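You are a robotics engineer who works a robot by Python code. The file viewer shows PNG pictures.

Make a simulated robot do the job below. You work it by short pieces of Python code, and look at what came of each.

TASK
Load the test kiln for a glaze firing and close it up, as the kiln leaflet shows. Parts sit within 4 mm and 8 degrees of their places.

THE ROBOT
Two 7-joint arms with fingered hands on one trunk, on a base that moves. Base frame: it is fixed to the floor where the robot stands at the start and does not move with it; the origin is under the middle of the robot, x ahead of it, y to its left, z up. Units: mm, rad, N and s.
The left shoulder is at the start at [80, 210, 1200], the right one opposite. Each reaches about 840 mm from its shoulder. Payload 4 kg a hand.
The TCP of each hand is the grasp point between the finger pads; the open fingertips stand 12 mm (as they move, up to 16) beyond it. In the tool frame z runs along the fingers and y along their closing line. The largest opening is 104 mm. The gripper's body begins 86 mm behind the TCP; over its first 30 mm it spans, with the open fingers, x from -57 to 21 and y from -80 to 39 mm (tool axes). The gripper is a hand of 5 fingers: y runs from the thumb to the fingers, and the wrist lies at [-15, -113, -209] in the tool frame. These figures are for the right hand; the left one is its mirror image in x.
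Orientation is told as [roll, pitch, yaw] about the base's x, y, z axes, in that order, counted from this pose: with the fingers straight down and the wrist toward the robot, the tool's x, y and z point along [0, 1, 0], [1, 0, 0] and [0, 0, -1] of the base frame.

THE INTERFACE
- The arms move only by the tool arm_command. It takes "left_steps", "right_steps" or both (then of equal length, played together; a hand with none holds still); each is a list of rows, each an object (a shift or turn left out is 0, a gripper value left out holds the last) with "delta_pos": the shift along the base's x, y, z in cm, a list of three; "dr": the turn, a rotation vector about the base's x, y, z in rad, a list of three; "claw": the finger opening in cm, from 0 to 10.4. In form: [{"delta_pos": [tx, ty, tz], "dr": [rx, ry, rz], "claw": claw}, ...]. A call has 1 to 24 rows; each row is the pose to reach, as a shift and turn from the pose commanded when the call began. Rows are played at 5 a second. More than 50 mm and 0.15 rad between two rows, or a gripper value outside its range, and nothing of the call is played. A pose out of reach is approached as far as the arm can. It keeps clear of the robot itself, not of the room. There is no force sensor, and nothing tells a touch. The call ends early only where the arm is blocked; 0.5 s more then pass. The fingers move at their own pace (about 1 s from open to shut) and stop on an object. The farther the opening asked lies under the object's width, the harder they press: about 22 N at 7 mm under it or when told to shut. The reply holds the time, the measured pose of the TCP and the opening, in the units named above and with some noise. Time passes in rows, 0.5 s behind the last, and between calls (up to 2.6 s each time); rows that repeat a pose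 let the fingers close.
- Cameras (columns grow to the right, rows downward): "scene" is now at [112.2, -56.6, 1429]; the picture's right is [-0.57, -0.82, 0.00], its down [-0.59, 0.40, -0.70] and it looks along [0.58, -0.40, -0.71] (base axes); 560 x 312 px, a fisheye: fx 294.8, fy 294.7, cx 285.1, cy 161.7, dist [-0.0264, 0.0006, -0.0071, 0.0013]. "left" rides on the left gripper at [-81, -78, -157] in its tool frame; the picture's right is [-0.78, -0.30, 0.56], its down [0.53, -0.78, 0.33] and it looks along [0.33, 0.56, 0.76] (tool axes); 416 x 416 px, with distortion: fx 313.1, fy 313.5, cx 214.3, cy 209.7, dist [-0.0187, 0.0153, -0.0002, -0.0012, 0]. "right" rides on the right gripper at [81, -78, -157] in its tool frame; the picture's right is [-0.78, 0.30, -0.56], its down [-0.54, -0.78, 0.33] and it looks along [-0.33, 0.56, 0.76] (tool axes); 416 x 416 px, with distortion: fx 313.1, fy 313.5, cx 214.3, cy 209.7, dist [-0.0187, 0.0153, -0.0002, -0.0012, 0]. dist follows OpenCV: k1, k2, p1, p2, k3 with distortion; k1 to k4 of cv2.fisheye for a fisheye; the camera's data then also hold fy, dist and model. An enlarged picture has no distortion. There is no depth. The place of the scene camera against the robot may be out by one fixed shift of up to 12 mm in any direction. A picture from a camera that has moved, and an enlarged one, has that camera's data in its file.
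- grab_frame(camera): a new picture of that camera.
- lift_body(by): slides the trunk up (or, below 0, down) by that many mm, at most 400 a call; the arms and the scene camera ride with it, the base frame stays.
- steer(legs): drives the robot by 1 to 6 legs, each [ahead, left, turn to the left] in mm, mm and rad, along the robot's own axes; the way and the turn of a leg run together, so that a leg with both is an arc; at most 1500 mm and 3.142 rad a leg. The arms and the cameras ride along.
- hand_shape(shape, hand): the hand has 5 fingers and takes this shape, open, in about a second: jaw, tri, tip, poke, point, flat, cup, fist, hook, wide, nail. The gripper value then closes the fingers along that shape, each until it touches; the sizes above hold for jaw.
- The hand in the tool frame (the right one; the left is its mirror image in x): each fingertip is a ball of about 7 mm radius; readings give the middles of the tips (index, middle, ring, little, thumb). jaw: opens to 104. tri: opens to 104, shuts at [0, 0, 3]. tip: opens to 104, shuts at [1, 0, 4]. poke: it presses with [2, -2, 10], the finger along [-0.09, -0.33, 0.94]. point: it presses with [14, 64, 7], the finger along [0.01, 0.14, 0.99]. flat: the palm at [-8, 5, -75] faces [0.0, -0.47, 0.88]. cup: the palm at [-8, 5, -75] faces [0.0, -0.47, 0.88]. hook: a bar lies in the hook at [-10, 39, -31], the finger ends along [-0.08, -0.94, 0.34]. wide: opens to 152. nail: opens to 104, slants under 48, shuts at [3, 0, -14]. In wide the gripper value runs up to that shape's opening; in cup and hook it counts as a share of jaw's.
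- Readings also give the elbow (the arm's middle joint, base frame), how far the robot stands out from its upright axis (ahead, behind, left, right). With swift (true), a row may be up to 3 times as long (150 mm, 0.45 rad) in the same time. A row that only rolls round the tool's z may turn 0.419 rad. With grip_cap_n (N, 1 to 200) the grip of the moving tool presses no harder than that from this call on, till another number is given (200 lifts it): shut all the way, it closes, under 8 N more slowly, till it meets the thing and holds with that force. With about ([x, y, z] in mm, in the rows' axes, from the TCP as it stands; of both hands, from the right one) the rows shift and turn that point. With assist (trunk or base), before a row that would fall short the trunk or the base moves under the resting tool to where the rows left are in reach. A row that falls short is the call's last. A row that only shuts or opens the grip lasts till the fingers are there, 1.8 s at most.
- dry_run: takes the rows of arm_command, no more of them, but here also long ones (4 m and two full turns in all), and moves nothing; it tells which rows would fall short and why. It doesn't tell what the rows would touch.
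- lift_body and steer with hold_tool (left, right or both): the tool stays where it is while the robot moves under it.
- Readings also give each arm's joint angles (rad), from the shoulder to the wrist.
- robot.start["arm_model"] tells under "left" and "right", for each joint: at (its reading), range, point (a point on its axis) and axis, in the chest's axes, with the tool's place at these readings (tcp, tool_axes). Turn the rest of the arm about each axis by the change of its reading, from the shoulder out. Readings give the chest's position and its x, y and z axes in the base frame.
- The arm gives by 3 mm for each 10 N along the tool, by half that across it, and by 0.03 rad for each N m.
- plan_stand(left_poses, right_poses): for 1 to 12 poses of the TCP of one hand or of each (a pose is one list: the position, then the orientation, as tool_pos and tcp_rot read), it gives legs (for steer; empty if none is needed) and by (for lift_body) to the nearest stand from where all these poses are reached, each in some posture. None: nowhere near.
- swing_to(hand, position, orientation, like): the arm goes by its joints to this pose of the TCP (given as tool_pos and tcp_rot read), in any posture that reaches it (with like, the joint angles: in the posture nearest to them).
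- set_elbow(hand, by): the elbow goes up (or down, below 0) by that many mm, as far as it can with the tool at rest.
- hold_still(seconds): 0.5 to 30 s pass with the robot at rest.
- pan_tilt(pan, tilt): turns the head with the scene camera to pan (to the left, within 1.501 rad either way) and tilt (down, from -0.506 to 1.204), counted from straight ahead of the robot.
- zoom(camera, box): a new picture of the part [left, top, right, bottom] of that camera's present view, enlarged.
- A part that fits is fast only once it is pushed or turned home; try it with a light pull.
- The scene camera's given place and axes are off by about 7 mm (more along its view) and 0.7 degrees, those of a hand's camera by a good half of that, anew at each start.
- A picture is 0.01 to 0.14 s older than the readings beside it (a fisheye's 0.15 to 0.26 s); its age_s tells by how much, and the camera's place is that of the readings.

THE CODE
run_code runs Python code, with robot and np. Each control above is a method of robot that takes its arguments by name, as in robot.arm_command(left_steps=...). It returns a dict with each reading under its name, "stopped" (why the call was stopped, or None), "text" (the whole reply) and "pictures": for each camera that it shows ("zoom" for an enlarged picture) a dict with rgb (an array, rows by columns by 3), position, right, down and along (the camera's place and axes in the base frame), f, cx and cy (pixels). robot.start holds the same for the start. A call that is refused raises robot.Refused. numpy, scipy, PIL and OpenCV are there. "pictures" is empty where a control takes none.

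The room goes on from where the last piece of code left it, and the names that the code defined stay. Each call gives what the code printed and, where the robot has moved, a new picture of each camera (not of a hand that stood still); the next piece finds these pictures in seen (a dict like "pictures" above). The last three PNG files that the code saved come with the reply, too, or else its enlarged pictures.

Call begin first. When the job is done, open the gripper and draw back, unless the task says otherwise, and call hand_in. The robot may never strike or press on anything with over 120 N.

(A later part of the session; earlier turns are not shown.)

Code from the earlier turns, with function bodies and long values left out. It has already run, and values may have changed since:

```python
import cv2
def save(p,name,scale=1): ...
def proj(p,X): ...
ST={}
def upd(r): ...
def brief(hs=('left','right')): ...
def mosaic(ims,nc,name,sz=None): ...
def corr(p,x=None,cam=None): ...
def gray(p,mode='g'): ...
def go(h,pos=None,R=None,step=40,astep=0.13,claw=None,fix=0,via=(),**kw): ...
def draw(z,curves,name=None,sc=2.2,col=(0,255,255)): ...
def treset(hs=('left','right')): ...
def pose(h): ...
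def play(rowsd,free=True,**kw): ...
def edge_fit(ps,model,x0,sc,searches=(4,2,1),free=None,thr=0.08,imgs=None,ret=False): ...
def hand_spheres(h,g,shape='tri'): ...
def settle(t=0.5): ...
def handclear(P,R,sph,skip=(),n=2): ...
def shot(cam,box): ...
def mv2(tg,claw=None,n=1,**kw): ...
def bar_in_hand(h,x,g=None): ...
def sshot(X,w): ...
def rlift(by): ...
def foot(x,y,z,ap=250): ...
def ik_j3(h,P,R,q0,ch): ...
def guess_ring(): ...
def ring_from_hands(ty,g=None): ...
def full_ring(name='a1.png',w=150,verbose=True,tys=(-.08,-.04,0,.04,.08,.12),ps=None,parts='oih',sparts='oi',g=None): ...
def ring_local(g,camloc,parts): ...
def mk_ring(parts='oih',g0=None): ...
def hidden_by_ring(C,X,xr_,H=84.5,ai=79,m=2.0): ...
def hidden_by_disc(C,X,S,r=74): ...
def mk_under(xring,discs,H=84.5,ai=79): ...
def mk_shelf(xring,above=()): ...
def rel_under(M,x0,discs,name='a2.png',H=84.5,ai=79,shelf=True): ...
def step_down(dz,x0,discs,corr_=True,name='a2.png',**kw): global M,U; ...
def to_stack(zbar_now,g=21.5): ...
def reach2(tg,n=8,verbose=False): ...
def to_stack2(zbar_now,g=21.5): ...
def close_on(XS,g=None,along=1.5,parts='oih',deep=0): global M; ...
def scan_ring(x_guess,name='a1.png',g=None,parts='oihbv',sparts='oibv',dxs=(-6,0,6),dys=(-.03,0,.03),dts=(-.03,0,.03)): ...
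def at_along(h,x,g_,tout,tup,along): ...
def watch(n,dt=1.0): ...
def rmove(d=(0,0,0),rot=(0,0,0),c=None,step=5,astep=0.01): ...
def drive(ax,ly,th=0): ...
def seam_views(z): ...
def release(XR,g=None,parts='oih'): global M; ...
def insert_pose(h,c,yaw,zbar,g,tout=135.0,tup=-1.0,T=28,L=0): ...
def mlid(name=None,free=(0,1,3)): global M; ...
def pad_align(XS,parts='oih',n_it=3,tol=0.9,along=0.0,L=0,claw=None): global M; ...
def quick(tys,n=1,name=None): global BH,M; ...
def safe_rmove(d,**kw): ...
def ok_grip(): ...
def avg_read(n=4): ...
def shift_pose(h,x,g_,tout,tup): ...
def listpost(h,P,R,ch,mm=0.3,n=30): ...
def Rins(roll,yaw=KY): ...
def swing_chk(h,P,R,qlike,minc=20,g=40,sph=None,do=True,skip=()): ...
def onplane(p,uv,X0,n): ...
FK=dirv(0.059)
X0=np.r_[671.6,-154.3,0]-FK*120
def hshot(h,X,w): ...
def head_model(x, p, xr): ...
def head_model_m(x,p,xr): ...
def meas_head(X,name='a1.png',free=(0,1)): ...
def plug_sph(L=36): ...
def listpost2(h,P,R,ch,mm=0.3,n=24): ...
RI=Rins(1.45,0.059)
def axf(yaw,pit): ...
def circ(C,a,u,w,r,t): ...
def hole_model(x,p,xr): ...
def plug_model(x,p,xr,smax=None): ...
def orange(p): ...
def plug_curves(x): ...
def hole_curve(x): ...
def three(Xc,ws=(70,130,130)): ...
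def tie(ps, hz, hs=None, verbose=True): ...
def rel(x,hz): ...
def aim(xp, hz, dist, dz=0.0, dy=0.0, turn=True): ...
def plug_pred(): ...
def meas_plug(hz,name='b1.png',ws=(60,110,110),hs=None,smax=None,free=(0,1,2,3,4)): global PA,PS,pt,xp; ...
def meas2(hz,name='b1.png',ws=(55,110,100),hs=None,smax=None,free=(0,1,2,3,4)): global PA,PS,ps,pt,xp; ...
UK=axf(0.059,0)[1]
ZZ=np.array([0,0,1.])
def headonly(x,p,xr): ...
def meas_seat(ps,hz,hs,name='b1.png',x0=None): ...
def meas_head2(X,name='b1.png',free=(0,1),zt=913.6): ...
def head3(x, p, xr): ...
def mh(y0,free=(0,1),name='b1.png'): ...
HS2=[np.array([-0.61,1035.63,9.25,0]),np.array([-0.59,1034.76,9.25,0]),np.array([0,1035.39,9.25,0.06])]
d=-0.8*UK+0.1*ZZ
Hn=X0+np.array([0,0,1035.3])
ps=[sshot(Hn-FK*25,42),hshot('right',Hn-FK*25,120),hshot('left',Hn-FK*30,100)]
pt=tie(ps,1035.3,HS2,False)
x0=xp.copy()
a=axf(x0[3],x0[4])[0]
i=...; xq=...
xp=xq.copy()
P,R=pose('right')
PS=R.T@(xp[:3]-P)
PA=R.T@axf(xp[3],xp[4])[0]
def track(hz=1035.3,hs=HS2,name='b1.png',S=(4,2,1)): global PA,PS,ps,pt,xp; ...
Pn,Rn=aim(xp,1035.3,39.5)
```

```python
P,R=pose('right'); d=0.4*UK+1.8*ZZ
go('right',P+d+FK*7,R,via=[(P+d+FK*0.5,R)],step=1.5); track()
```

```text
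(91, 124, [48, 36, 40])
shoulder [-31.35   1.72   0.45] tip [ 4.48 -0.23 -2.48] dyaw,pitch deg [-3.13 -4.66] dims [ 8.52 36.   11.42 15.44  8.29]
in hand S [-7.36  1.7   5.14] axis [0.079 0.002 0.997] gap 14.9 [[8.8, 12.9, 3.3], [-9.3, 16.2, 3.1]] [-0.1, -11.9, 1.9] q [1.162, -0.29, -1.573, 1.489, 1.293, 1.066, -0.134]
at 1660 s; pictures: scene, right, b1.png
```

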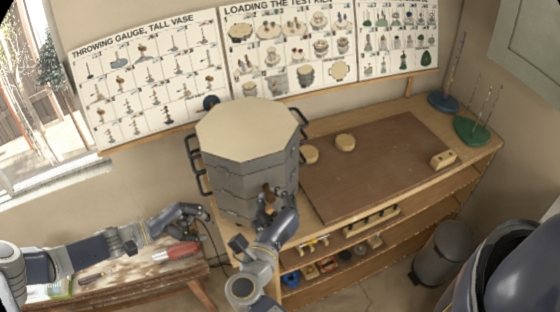

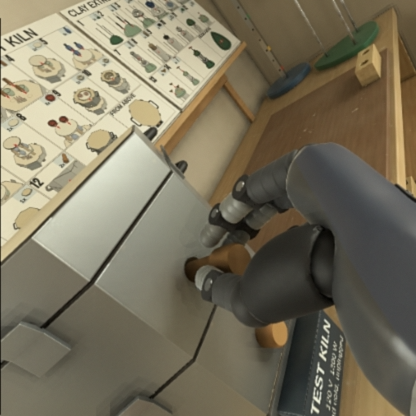

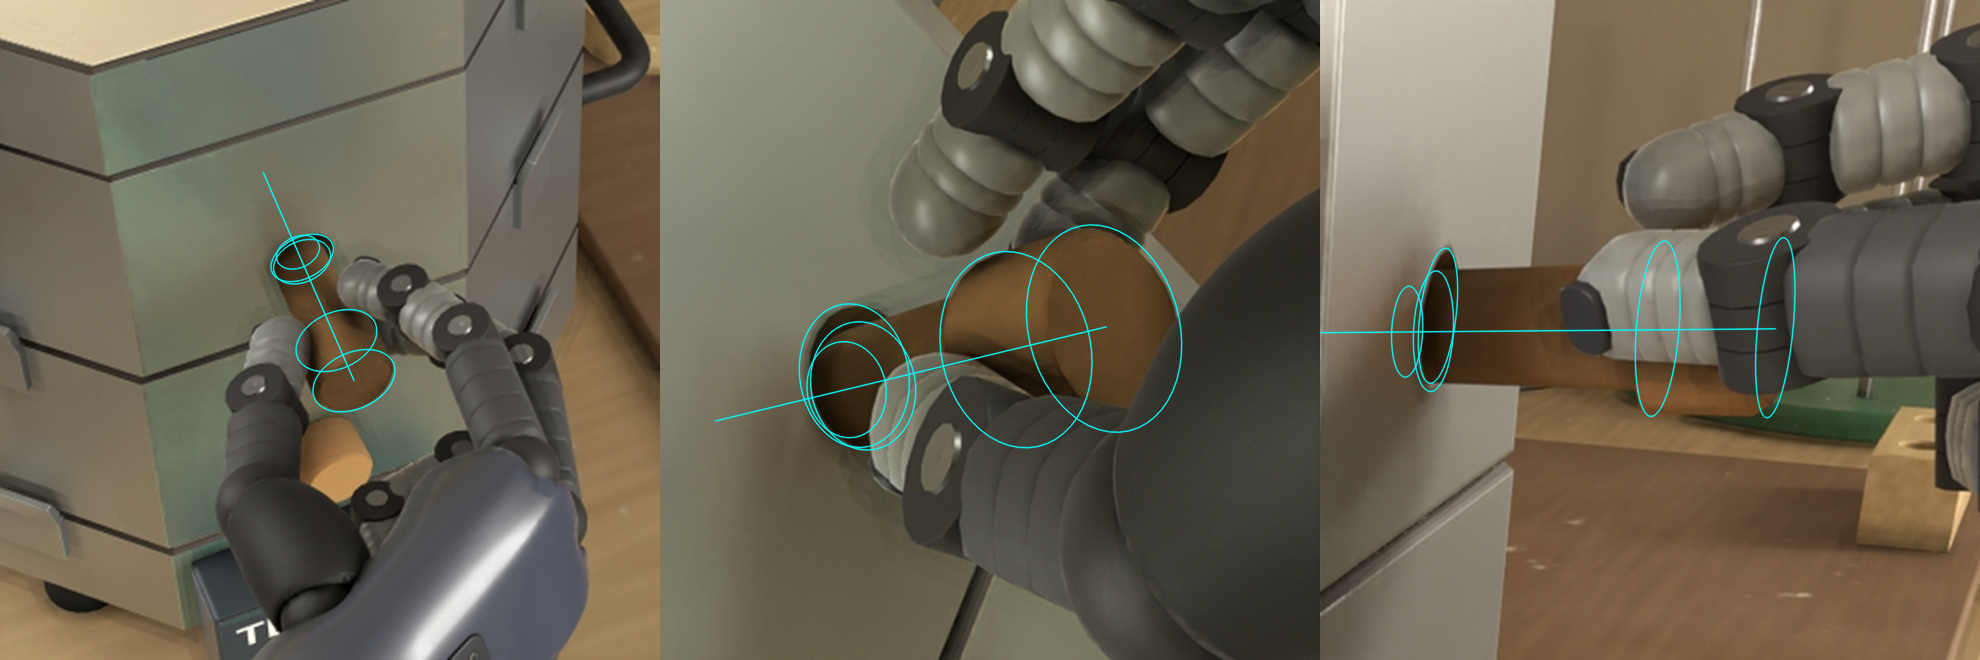

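```python
P,R=pose('right'); d=-1.4*UK-0.3*ZZ
go('right',P+d+FK*16,R,via=[(P+d+FK*4,R)],step=2); track()
```

```text
(89, 112, [51, 29, 32])
shoulder [-15.04   1.24   0.86] tip [20.76  4.96  0.49] dyaw,pitch deg [ 5.93 -0.58] dims [ 8.52 36.   11.42 15.44  8.29]
in hand S [-6.85  0.83  5.49] axis [ 0.167 -0.145  0.975] gap 14.5 [[8.8, 12.9, 3.3], [-9.3, 16.2, 3.1]] [-0.4, -14.5, 3.1] q [1.304, -0.321, -1.653, 1.456, 1.253, 1.014, -0.127]
at 1663 s; pictures: scene, right, b1.png
```

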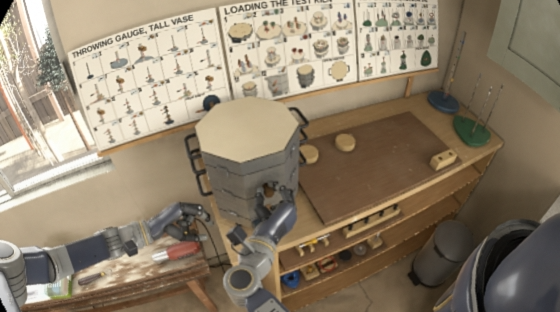

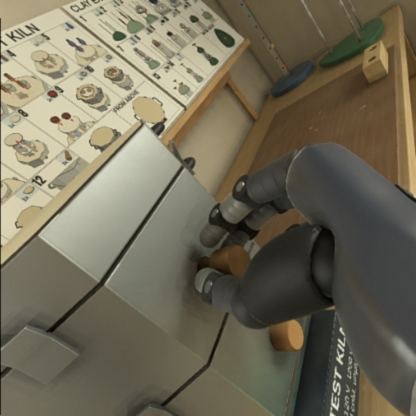

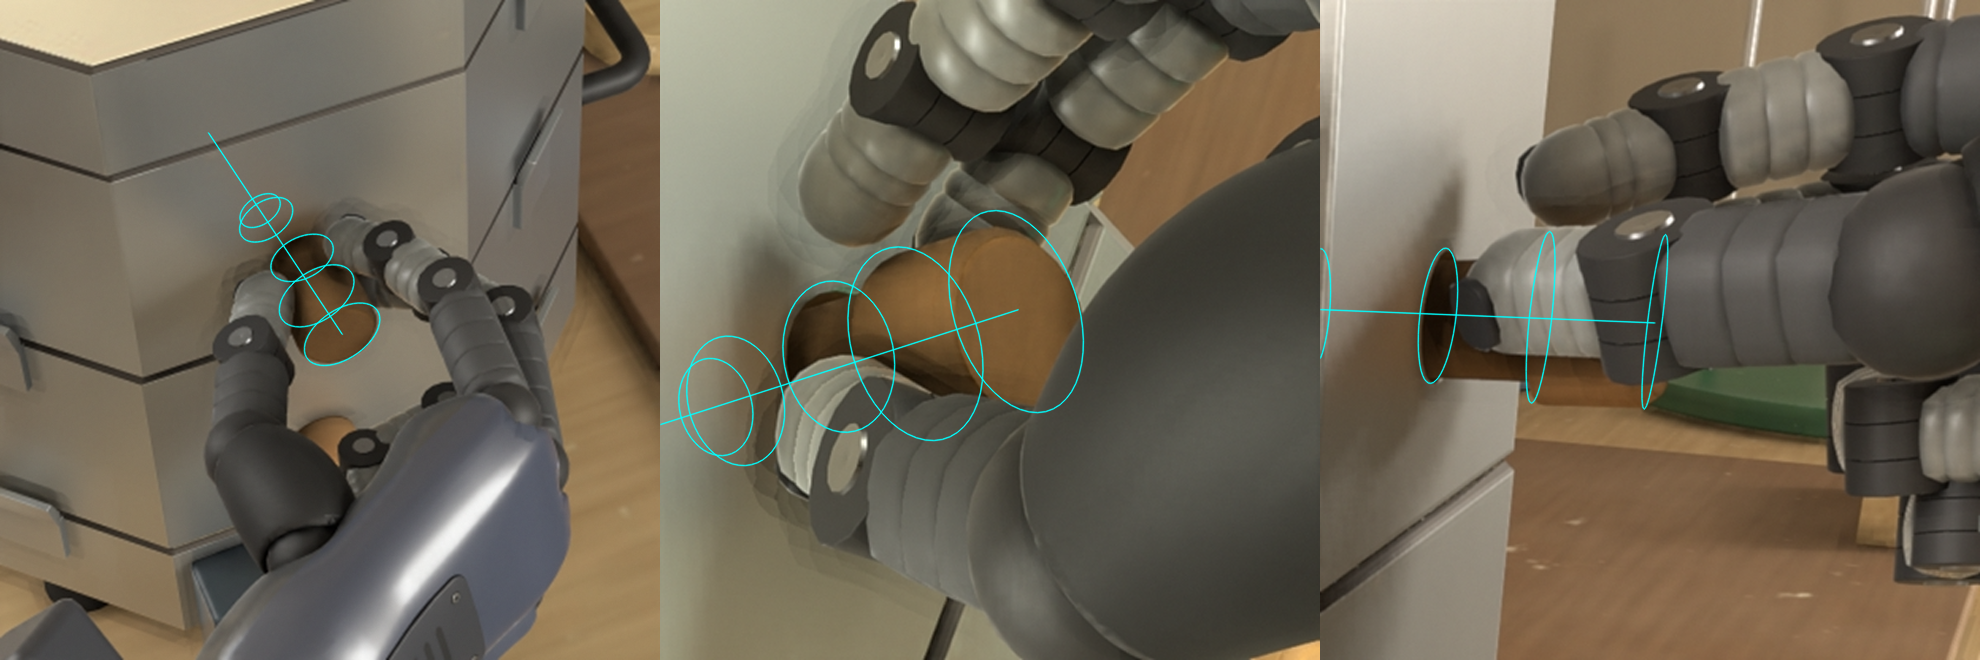

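```python
play({'right':[{'claw':2.4}]*2+[{'claw':3.2}]*2+[{'claw':4.2}]*4}); treset(('right',))
a=hshot('left',Hn-FK*30,100); b=sshot(Hn-FK*25,42); c=hshot('right',Hn-FK*25,120); brief(('right',)); print(ST['right_fingertips'])
mosaic([b,c,a],3,'b1.png',660)
```

```text
right [531.3, -159.4, 1045.2] [1.411, -0.126, -1.554] gap 41.9 q [1.306, -0.323, -1.653, 1.456, 1.253, 1.014, -0.127] elb [36.6, -152.9, 1057.1]
t 1666.1 base [0.5, -24.8, -0.007] chest [4.1, -26.9, 1340.6] stopped None
[[9.0, 27.7, 4.3], [-9.3, 27.6, 3.5], [-24.5, -7.3, -55.1], [-37.0, -7.8, -62.2], [-0.1, -28.9, 3.0]]
at 1666 s; pictures: scene, right, b1.png
```

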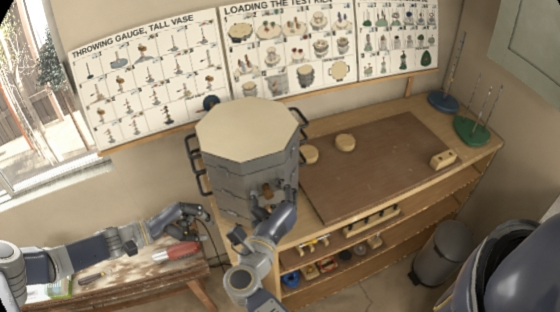

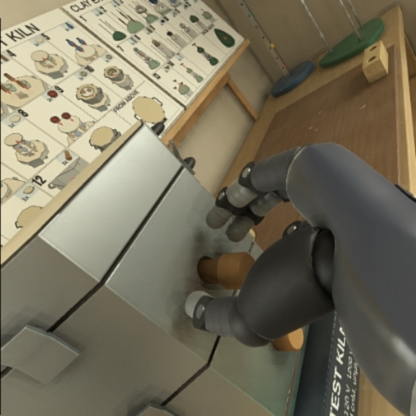

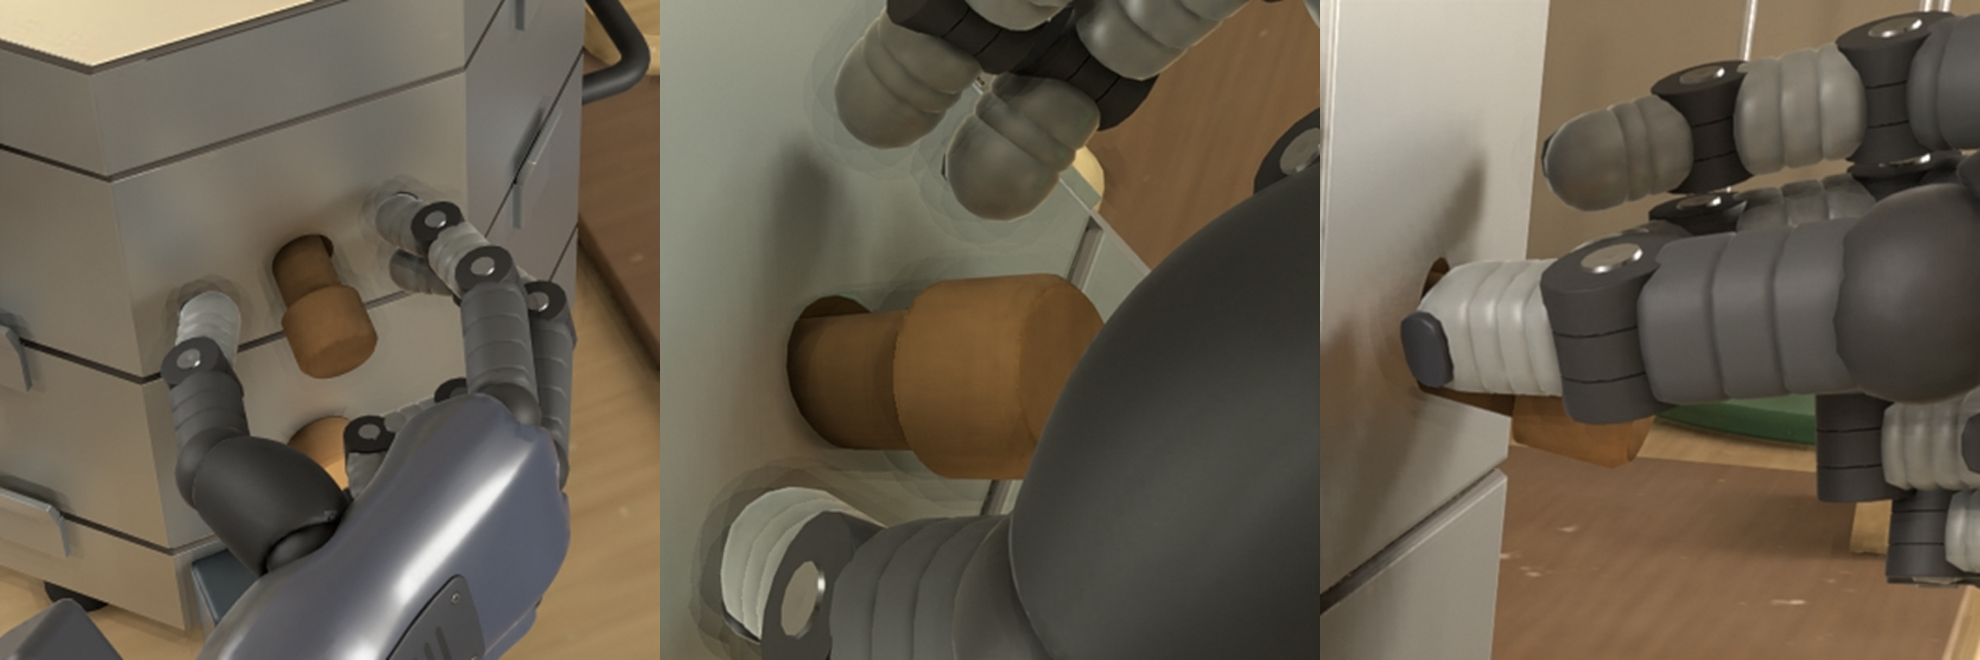

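```python
P,R=pose('right'); go('right',P-FK*42,R,step=10)
def fit_free(x0,hz=1035.3,hs=HS2,name='b1.png',S=(4,2,1),free=(0,1,2,3,4)):
    Hn=X0+np.array([0,0,hz]); out=-(x0[:3]-Hn)@FK
    ps=[sshot(Hn-FK*18,36),hshot('right',Hn-FK*18,110),hshot('left',Hn-FK*22,80)]; pt=tie(ps,hz,hs,False)
    m=(lambda x,p,xr:plug_model(x,p,xr,max(out-3,7))) if out>8 else headonly
    x,i=edge_fit(pt,m,x0,[1,1,1,.02,.02,1,1,1,1,1],S,free=list(free),thr=0.08,imgs=[orange(p) for p in pt]); print(i); rel(x,hz)
    mosaic([draw(p,plug_curves(x)+[hole_curve([0,hz,9.25,0])],sc=660/p['rgb'].shape[0]) for p in pt],3,name); return x
x0=xp.copy(); x0[3]=0.059; x0[4]=0.17; x0[:3]=Hn-FK*15-ZZ*4
xf=fit_free(x0); brief(('right',))
```

```text
(150, 207, [78, 53, 76])
shoulder [-16.15   0.82  -4.28] tip [19.46 -0.16  0.88] dyaw,pitch deg [-1.58  8.24] dims [ 8.52 36.   11.42 15.44  8.29]
right [490.6, -163.1, 1043.6] [1.412, -0.127, -1.552] gap 41.9 q [0.841, -0.276, -1.316, 1.557, 1.316, 1.119, -0.127] elb [8.1, -185.4, 1051.4]
t 1667.5 base [0.5, -24.8, -0.007] chest [3.6, -27.1, 1340.9] stopped None
at 1668 s; pictures: scene, right, b1.png
```

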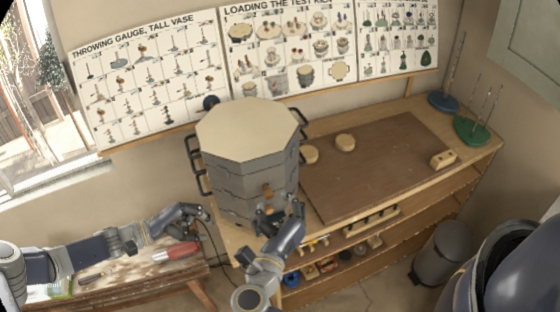

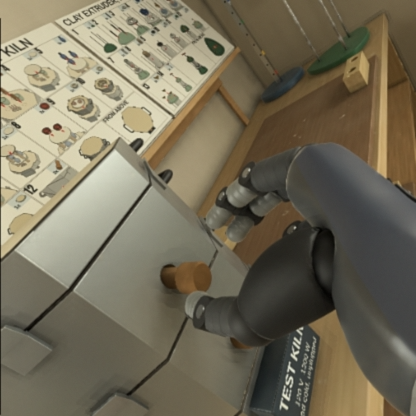

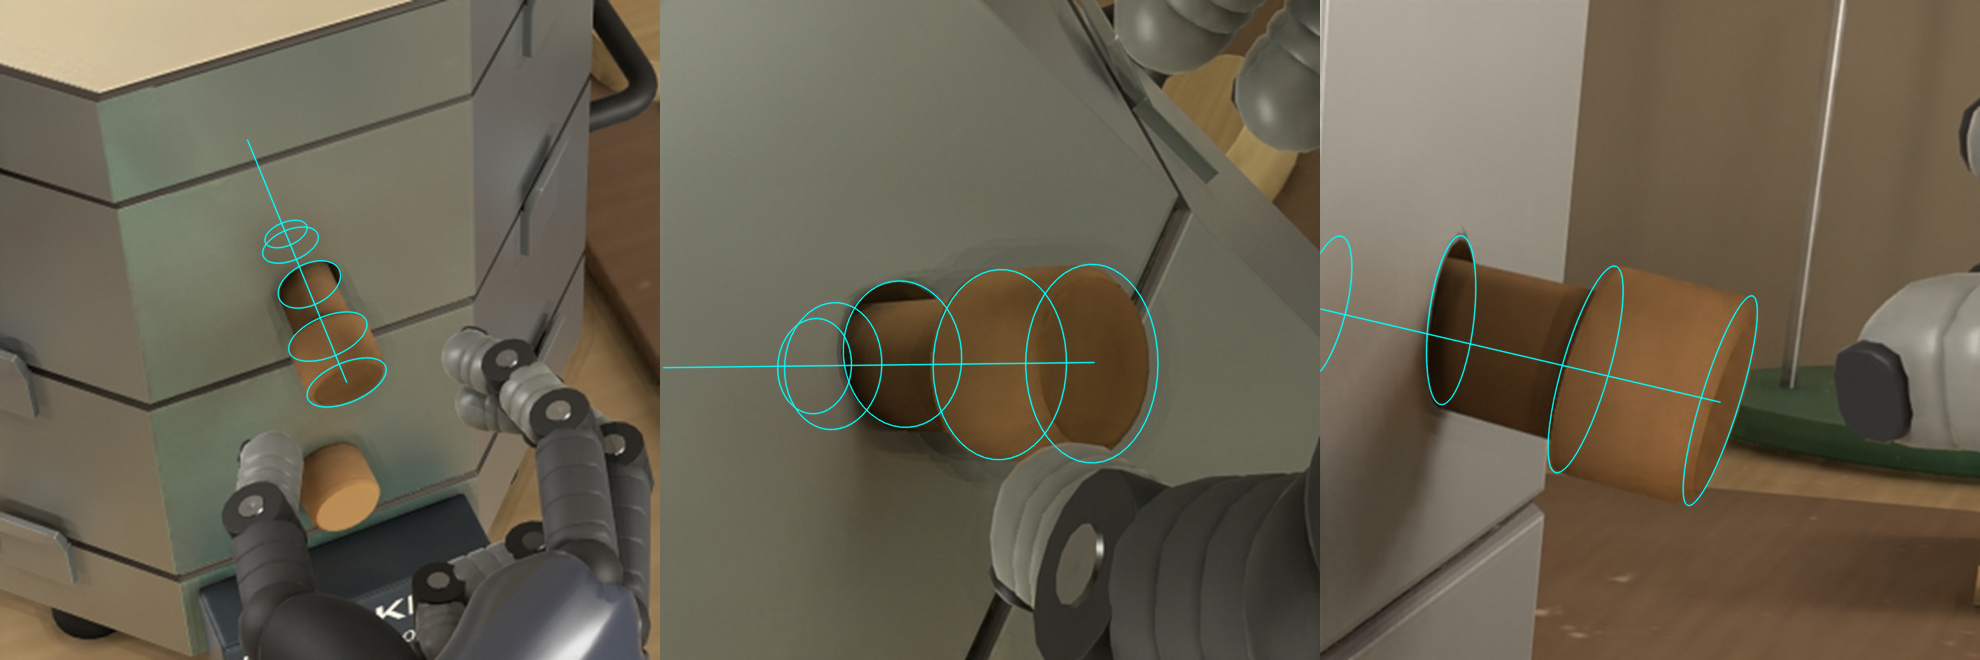

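```python
upd(robot.hand_shape(shape='poke',hand='right')); treset(('right',)); print(ST['right_fingertips'],ST['right_finger_gap'])
ft=np.array(ST['right_fingertips'][0]); 
af=axf(xf[3],xf[4])[0]; face=xf[:3]-af*16; print('face',face)
ball=face-FK*(7+6)+ZZ*1.5
Pn=ball-RI@ft; print(Pn, Pn-pose('right')[0])
assert ((Pn-pose('right')[0])@FK)<25
go('right',Pn,RI,step=6,astep=0.05); brief(('right',))
xf=fit_free(xf,S=(2,1)); P,R=pose('right'); print('ball rel hole',((P+R@ft-Hn)@np.c_[FK,UK,ZZ]).round(1))
```

```text
[[1.6, 3.9, 4.4], [-9.3, -3.5, -42.1], [-25.1, -7.2, -48.4], [-38.0, -8.8, -56.0], [11.1, 1.1, -38.3]] 0.3
face [ 519.812 -162.012 1028.723]
[ 502.225 -159.365 1028.165] [ 11.225   3.735 -15.135]
right [501.5, -159.3, 1028.2] [1.572, -0.12, -1.51] gap 0.3 q [0.791, -0.169, -1.307, 1.398, 1.223, 1.154, 0.175] elb [27.4, -212.2, 1045.9]
t 1670.3 base [0.5, -24.8, -0.007] chest [4.1, -27.3, 1340.9] stopped None
(142, 196, [78, 47, 71])
shoulder [-16.74   0.96  -3.73] tip [18.6   0.35  3.09] dyaw,pitch deg [-0.98 10.91] dims [ 8.52 36.   11.42 15.44  8.29]
ball rel hole [-45.6   1.9  -4.7]
at 1670 s; pictures: scene, right, b1.png
```

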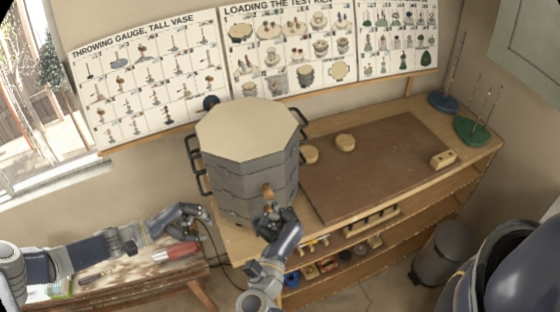

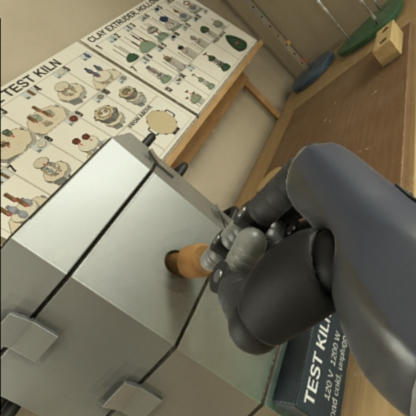

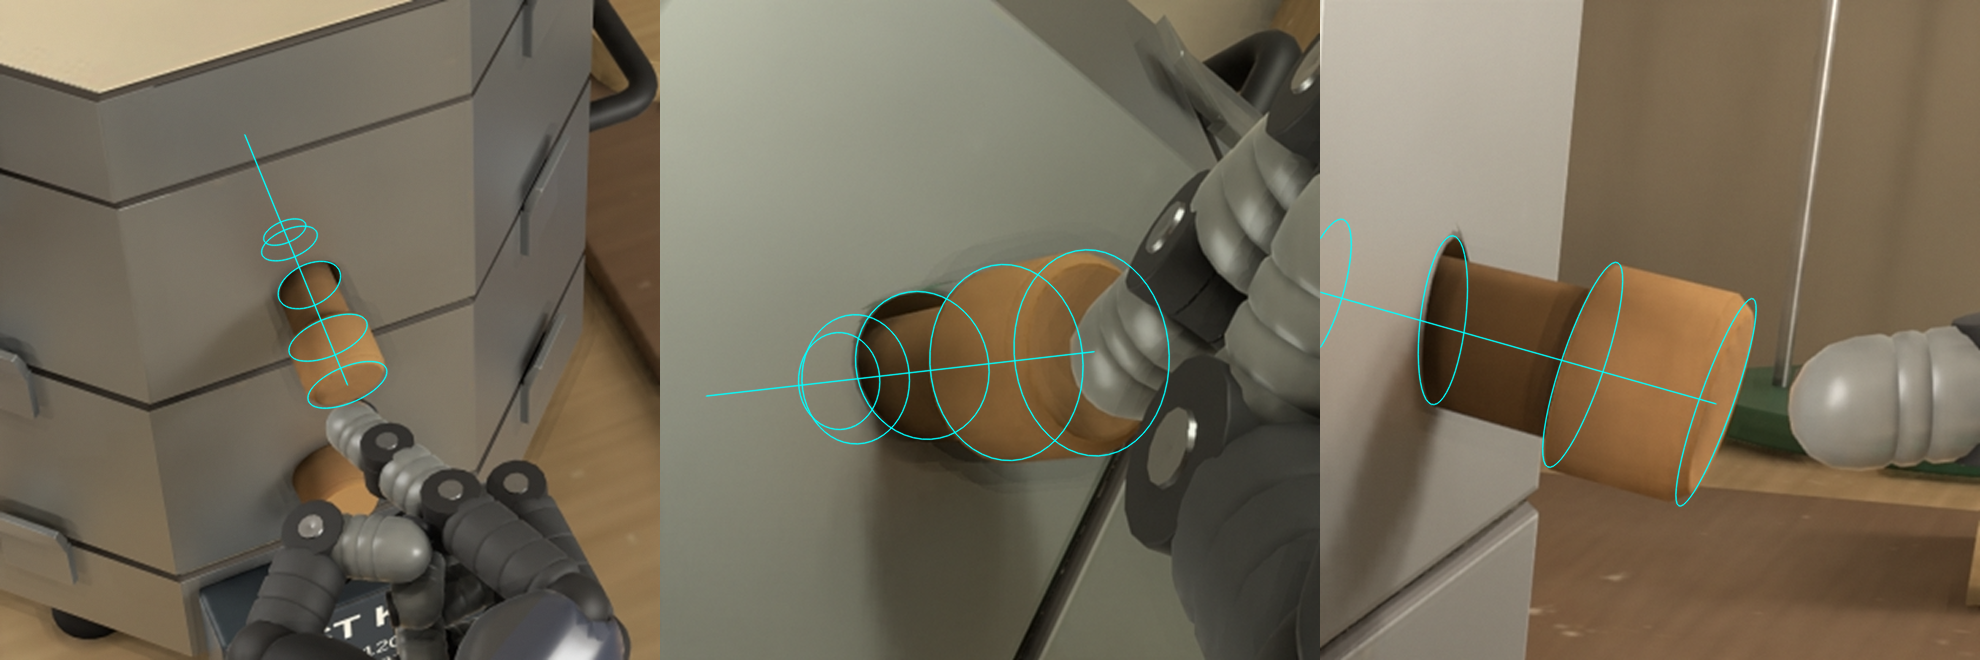

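```python
P,R=pose('right')
go('right',P+FK*17+ZZ*3.5-UK*1.0,R,via=[(P+FK*6-UK*0.6,R)],step=2); brief(('right',))
x0=xf.copy(); x0[:3]=Hn-FK*6-ZZ*1; x0[3]=0.059; x0[4]=0.03
xf=fit_free(x0,S=(3,2,1),free=(0,1,2)); P,R=pose('right'); print('ball rel hole',((P+R@ft-Hn)@np.c_[FK,UK,ZZ]).round(1))
```

```text
right [519.9, -158.0, 1032.7] [1.569, -0.12, -1.514] gap 0.3 q [1.11, -0.155, -1.606, 1.365, 1.236, 1.129, 0.159] elb [42.7, -204.6, 1041.2]
t 1672.6 base [0.5, -24.8, -0.007] chest [4.3, -26.7, 1340.1] stopped None
(66, 78, [27, 23, 28])
shoulder [-6.    0.71 -0.76] tip [29.98  0.71  0.32] dyaw,pitch deg [0.   1.72] dims [ 8.52 36.   11.42 15.44  8.29]
ball rel hole [-28.1   1.2  -1.1]
at 1673 s; pictures: scene, right, b1.png
```

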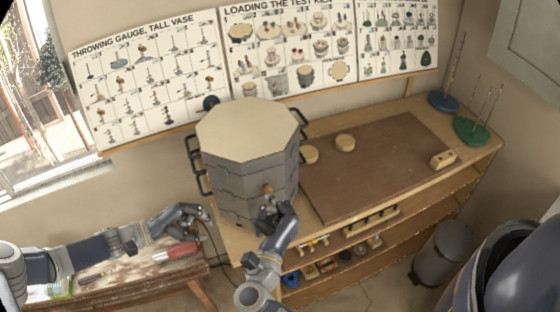

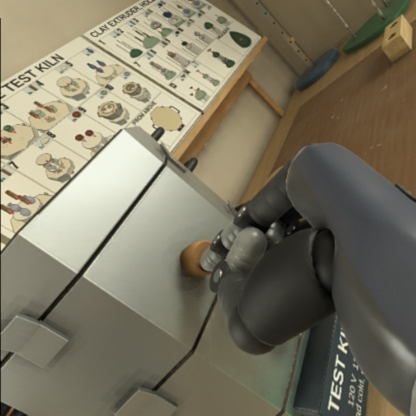

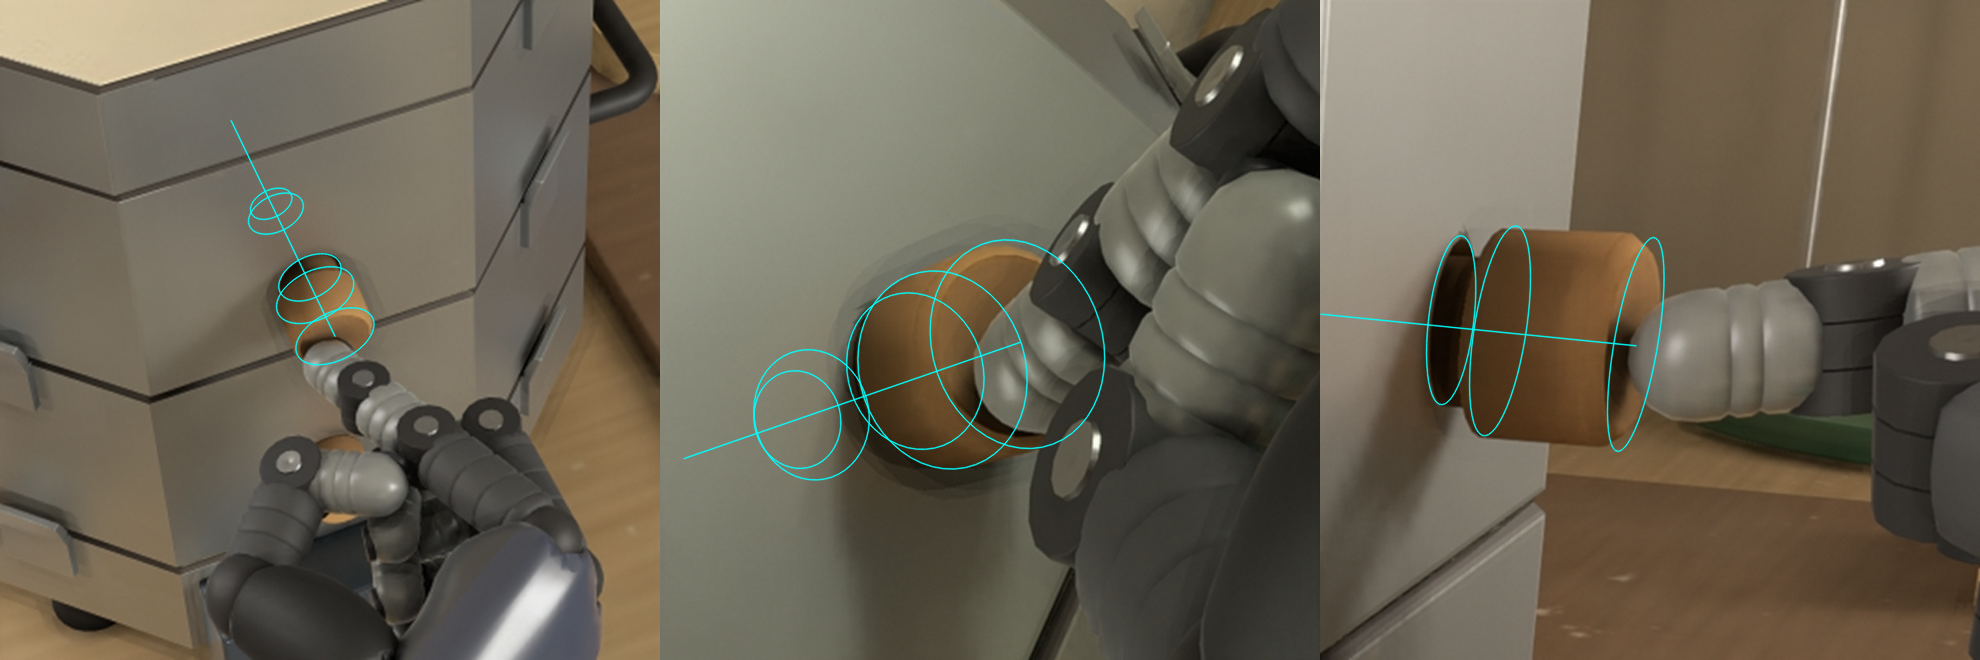

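```python
P,R=pose('right')
go('right',P+FK*5.3-UK*1.0+ZZ*0.3,R,step=1.2); LB=[250,80,310,140]; a=shot('left',LB); brief(('right',))
P,R=pose('right'); go('right',P+FK*1.5,R,step=0.6); b=shot('left',LB); brief(('right',)); print(ST['right_fingertips'][0])
mosaic([a,b,sshot(Hn-FK*10,36)],3,'b1.png',660)
```

```text
right [523.2, -159.2, 1032.4] [1.569, -0.119, -1.512] gap 0.3 q [1.161, -0.168, -1.63, 1.361, 1.218, 1.107, 0.164] elb [41.4, -201.9, 1044.5]
t 1674.0 base [0.5, -24.8, -0.007] chest [4.3, -26.7, 1340.1] stopped None
right [525.3, -160.4, 1032.4] [1.567, -0.119, -1.509] gap 0.3 q [1.18, -0.173, -1.641, 1.356, 1.21, 1.1, 0.166] elb [41.1, -198.2, 1044.6]
t 1674.7 base [0.5, -24.8, -0.007] chest [4.0, -26.7, 1340.1] stopped None
[2.1, 0.2, 3.1]
at 1675 s; pictures: scene, right, b1.png
```

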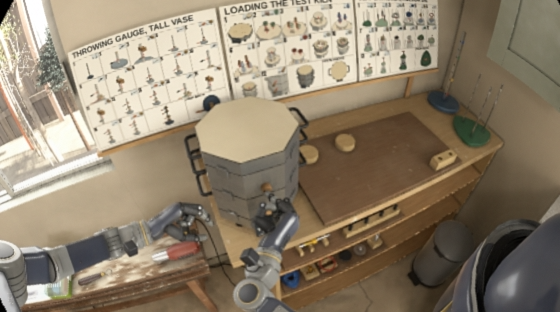

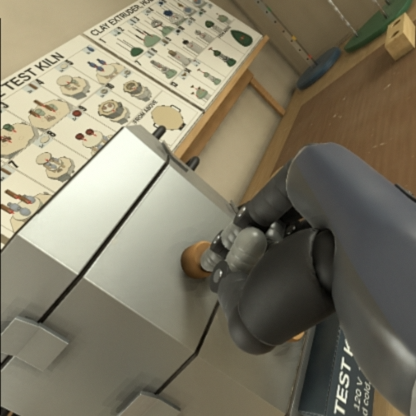

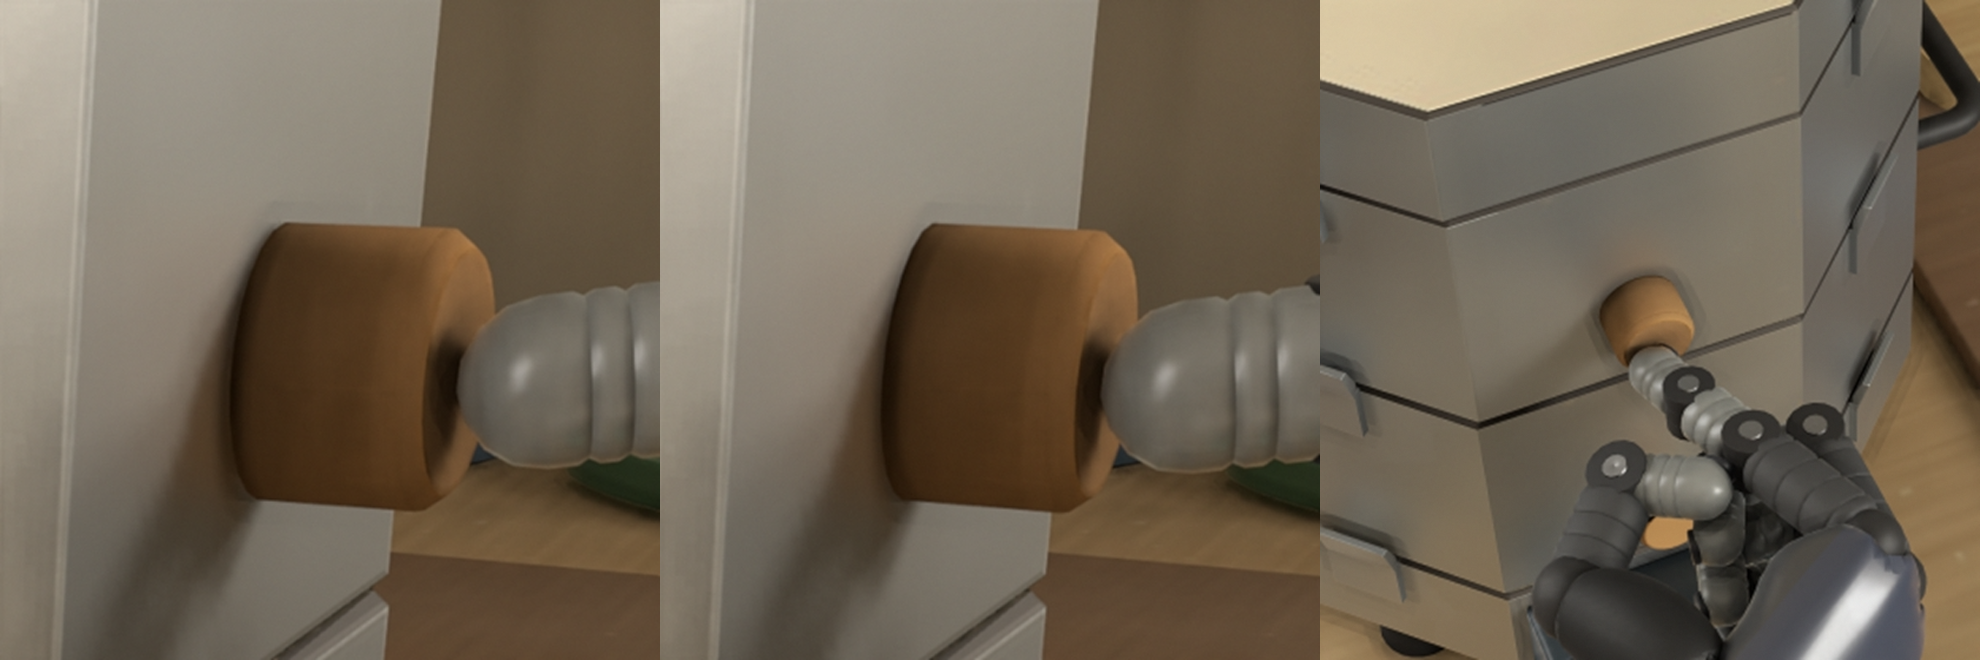

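```python
P,R=pose('right'); go('right',P+FK*1.5,R,step=0.6); c=shot('left',LB); brief(('right',)); print(ST['right_fingertips'][0])
def edges(p):
    o=orange(p); g=gray(p); r=int(0.42*o.shape[0]); row=o[r-2:r+3].mean(0); d=np.gradient(row); gr=np.gradient(g[int(0.15*o.shape[0])-3:int(0.15*o.shape[0])+3].mean(0))
    return int(d[:250].argmax()), int(250+d[250:340].argmin()), int(230+np.abs(gr[230:320]).argmax())
print([edges(p) for p in(a,b,c)])
mosaic([b,c],2,'b1.png',660)
```

```text
right [525.5, -160.3, 1032.6] [1.568, -0.121, -1.514] gap 0.3 q [1.206, -0.183, -1.655, 1.351, 1.196, 1.093, 0.171] elb [41.4, -194.4, 1045.1]
t 1675.6 base [0.4, -24.8, -0.007] chest [3.4, -27.2, 1339.8] stopped None
[2.1, 0.2, 3.1]
[(157, 311, 272), (153, 301, 271), (149, 296, 267)]
at 1676 s; pictures: scene, b1.png
```

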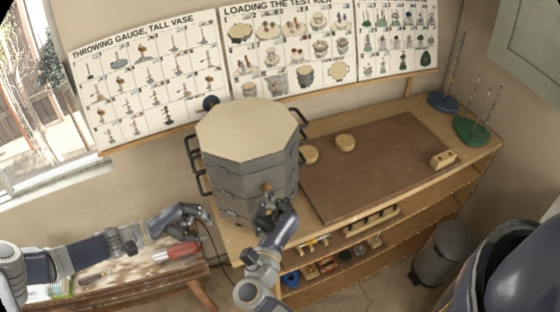

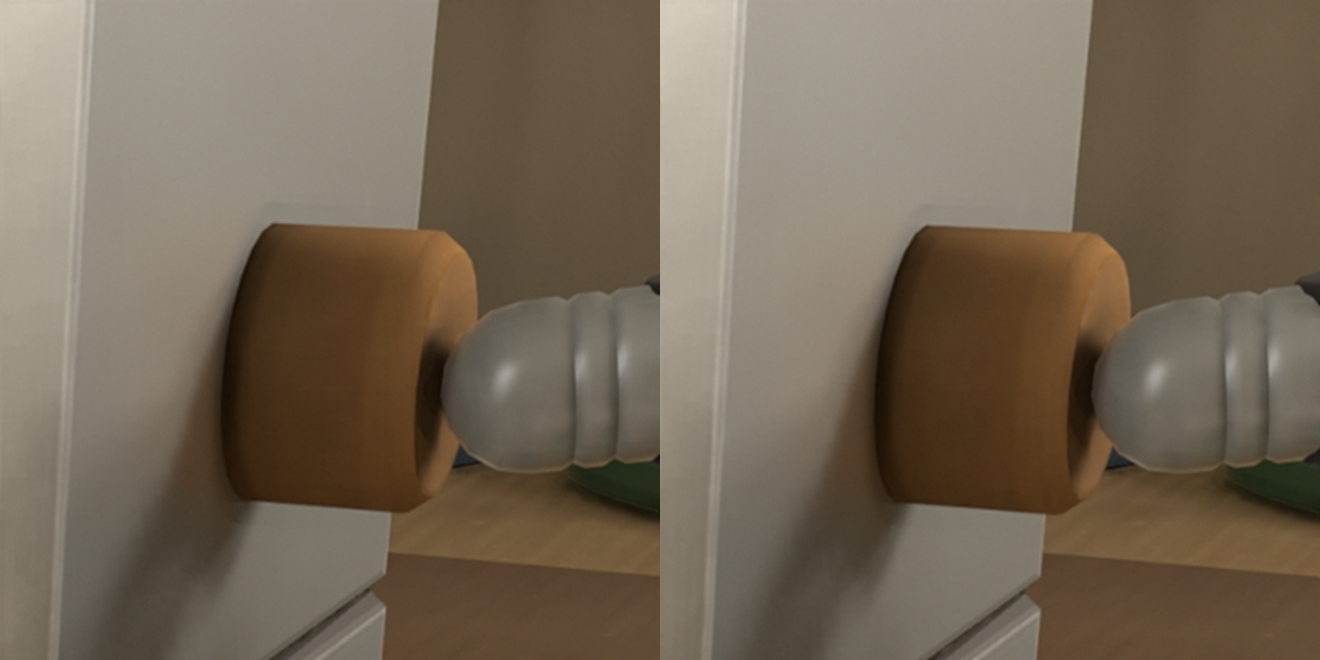

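```python
P,R=pose('right'); go('right',P-FK*60,R,via=[(P-FK*10,R)],step=8); settle(); avg_read(3); brief(('right',))
x0=xf.copy(); x0[:3]=Hn-FK*0.8; x0[3]=0.059; x0[4]=0
xf=fit_free(x0,S=(2,1),free=(0,1,2))
s=shot('scene',[228,50,328,106]); save(s,'b2.png',2)
```

```text
right [468.3, -163.6, 1033.1] [1.569, -0.121, -1.51] gap 0.3 q [0.611, -0.333, -1.023, 1.492, 1.056, 1.073, 0.229] elb [-16.0, -191.5, 1060.9]
t 1679.4 base [0.5, -24.8, -0.007] chest [4.7, -26.5, 1338.7] stopped None
(92, 102, [34, 34, 34])
shoulder [-0.13 -0.07 -1.02] tip [35.87 -0.07 -1.02] dyaw,pitch deg [0. 0.] dims [ 8.52 36.   11.42 15.44  8.29]
at 1679 s; pictures: scene, right, b1.png, b2.png
```

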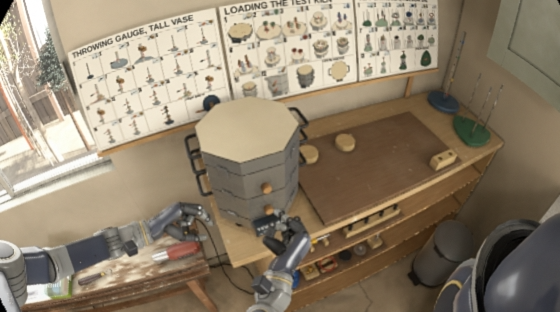

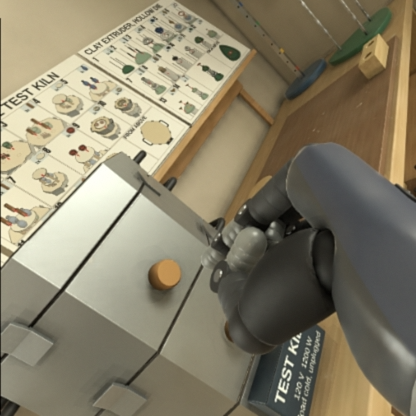

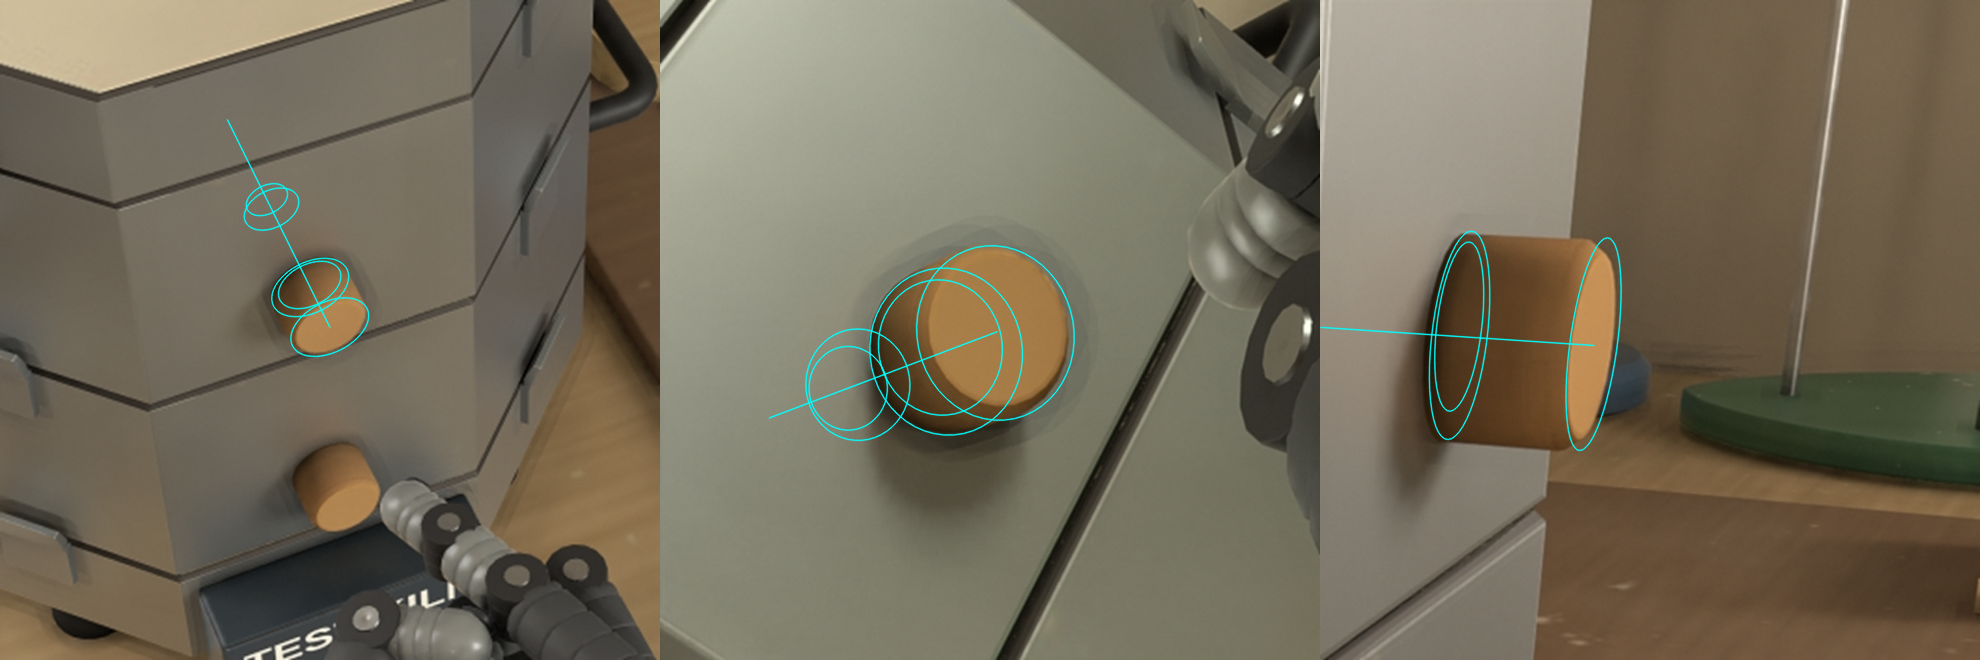

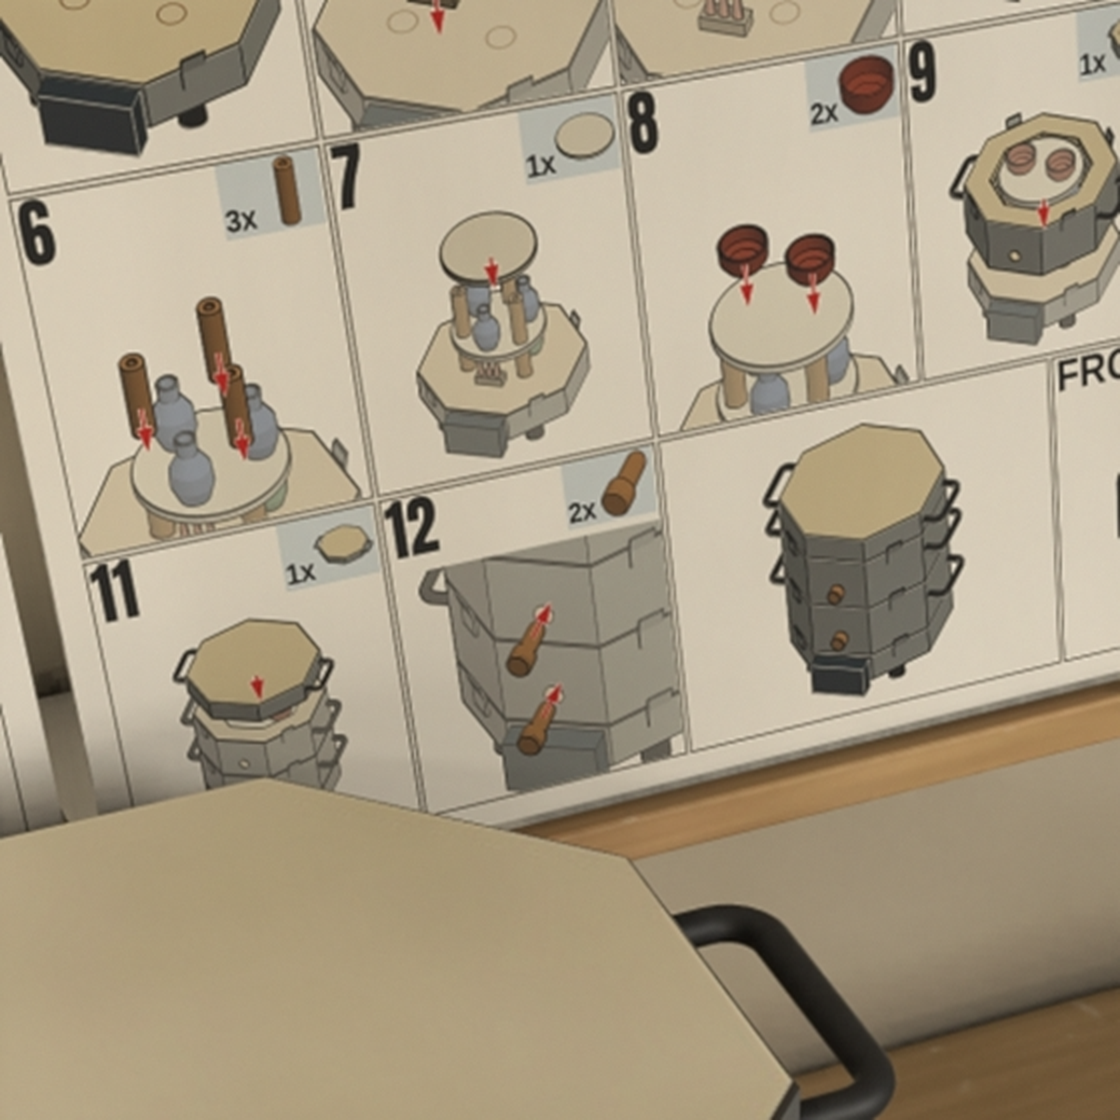

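```python
Hl=X0+np.array([0,0,949.3])
def bx(h,X,w):
    p=corr(robot.grab_frame(camera=h)['pictures'][h],cam=h); u,v=proj(p,X); return [round(u-w/2),round(v-w/2),round(u-w/2)+w,round(v-w/2)+w]
B1,B2=bx('left',Hn-FK*8,70),bx('left',Hl-FK*8,70)
a1,a2=shot('left',B1),shot('left',B2); settle(20); b1,b2=shot('left',B1),shot('left',B2)
def ext(p):
    o=orange(p); m=o>0.85; n,lab,st,c=cv2.connectedComponentsWithStats(m.astype(np.uint8)); k=lab[208,208]; return st[k],c[k].round(1)
for p in(a1,b1,a2,b2): print(ext(p))
mosaic([a1,b1,a2,b2],4,'b1.png',480)
mosaic([shot('left',[0,0,330,330]),sshot(np.array([640,-155,1000.]),170)],2,'b2.png',850)
```

```text
(array([     0,      0,    416,    416, 167470], dtype=int32), array([208. , 205.6]))
(array([     0,      0,    416,    416, 167636], dtype=int32), array([208. , 205.6]))
(array([     0,      0,    416,    416, 171922], dtype=int32), array([207.5, 207.3]))
(array([     0,      0,    416,    416, 172065], dtype=int32), array([207.5, 207.4]))
at 1699 s; pictures: scene, b1.png, b2.png
```

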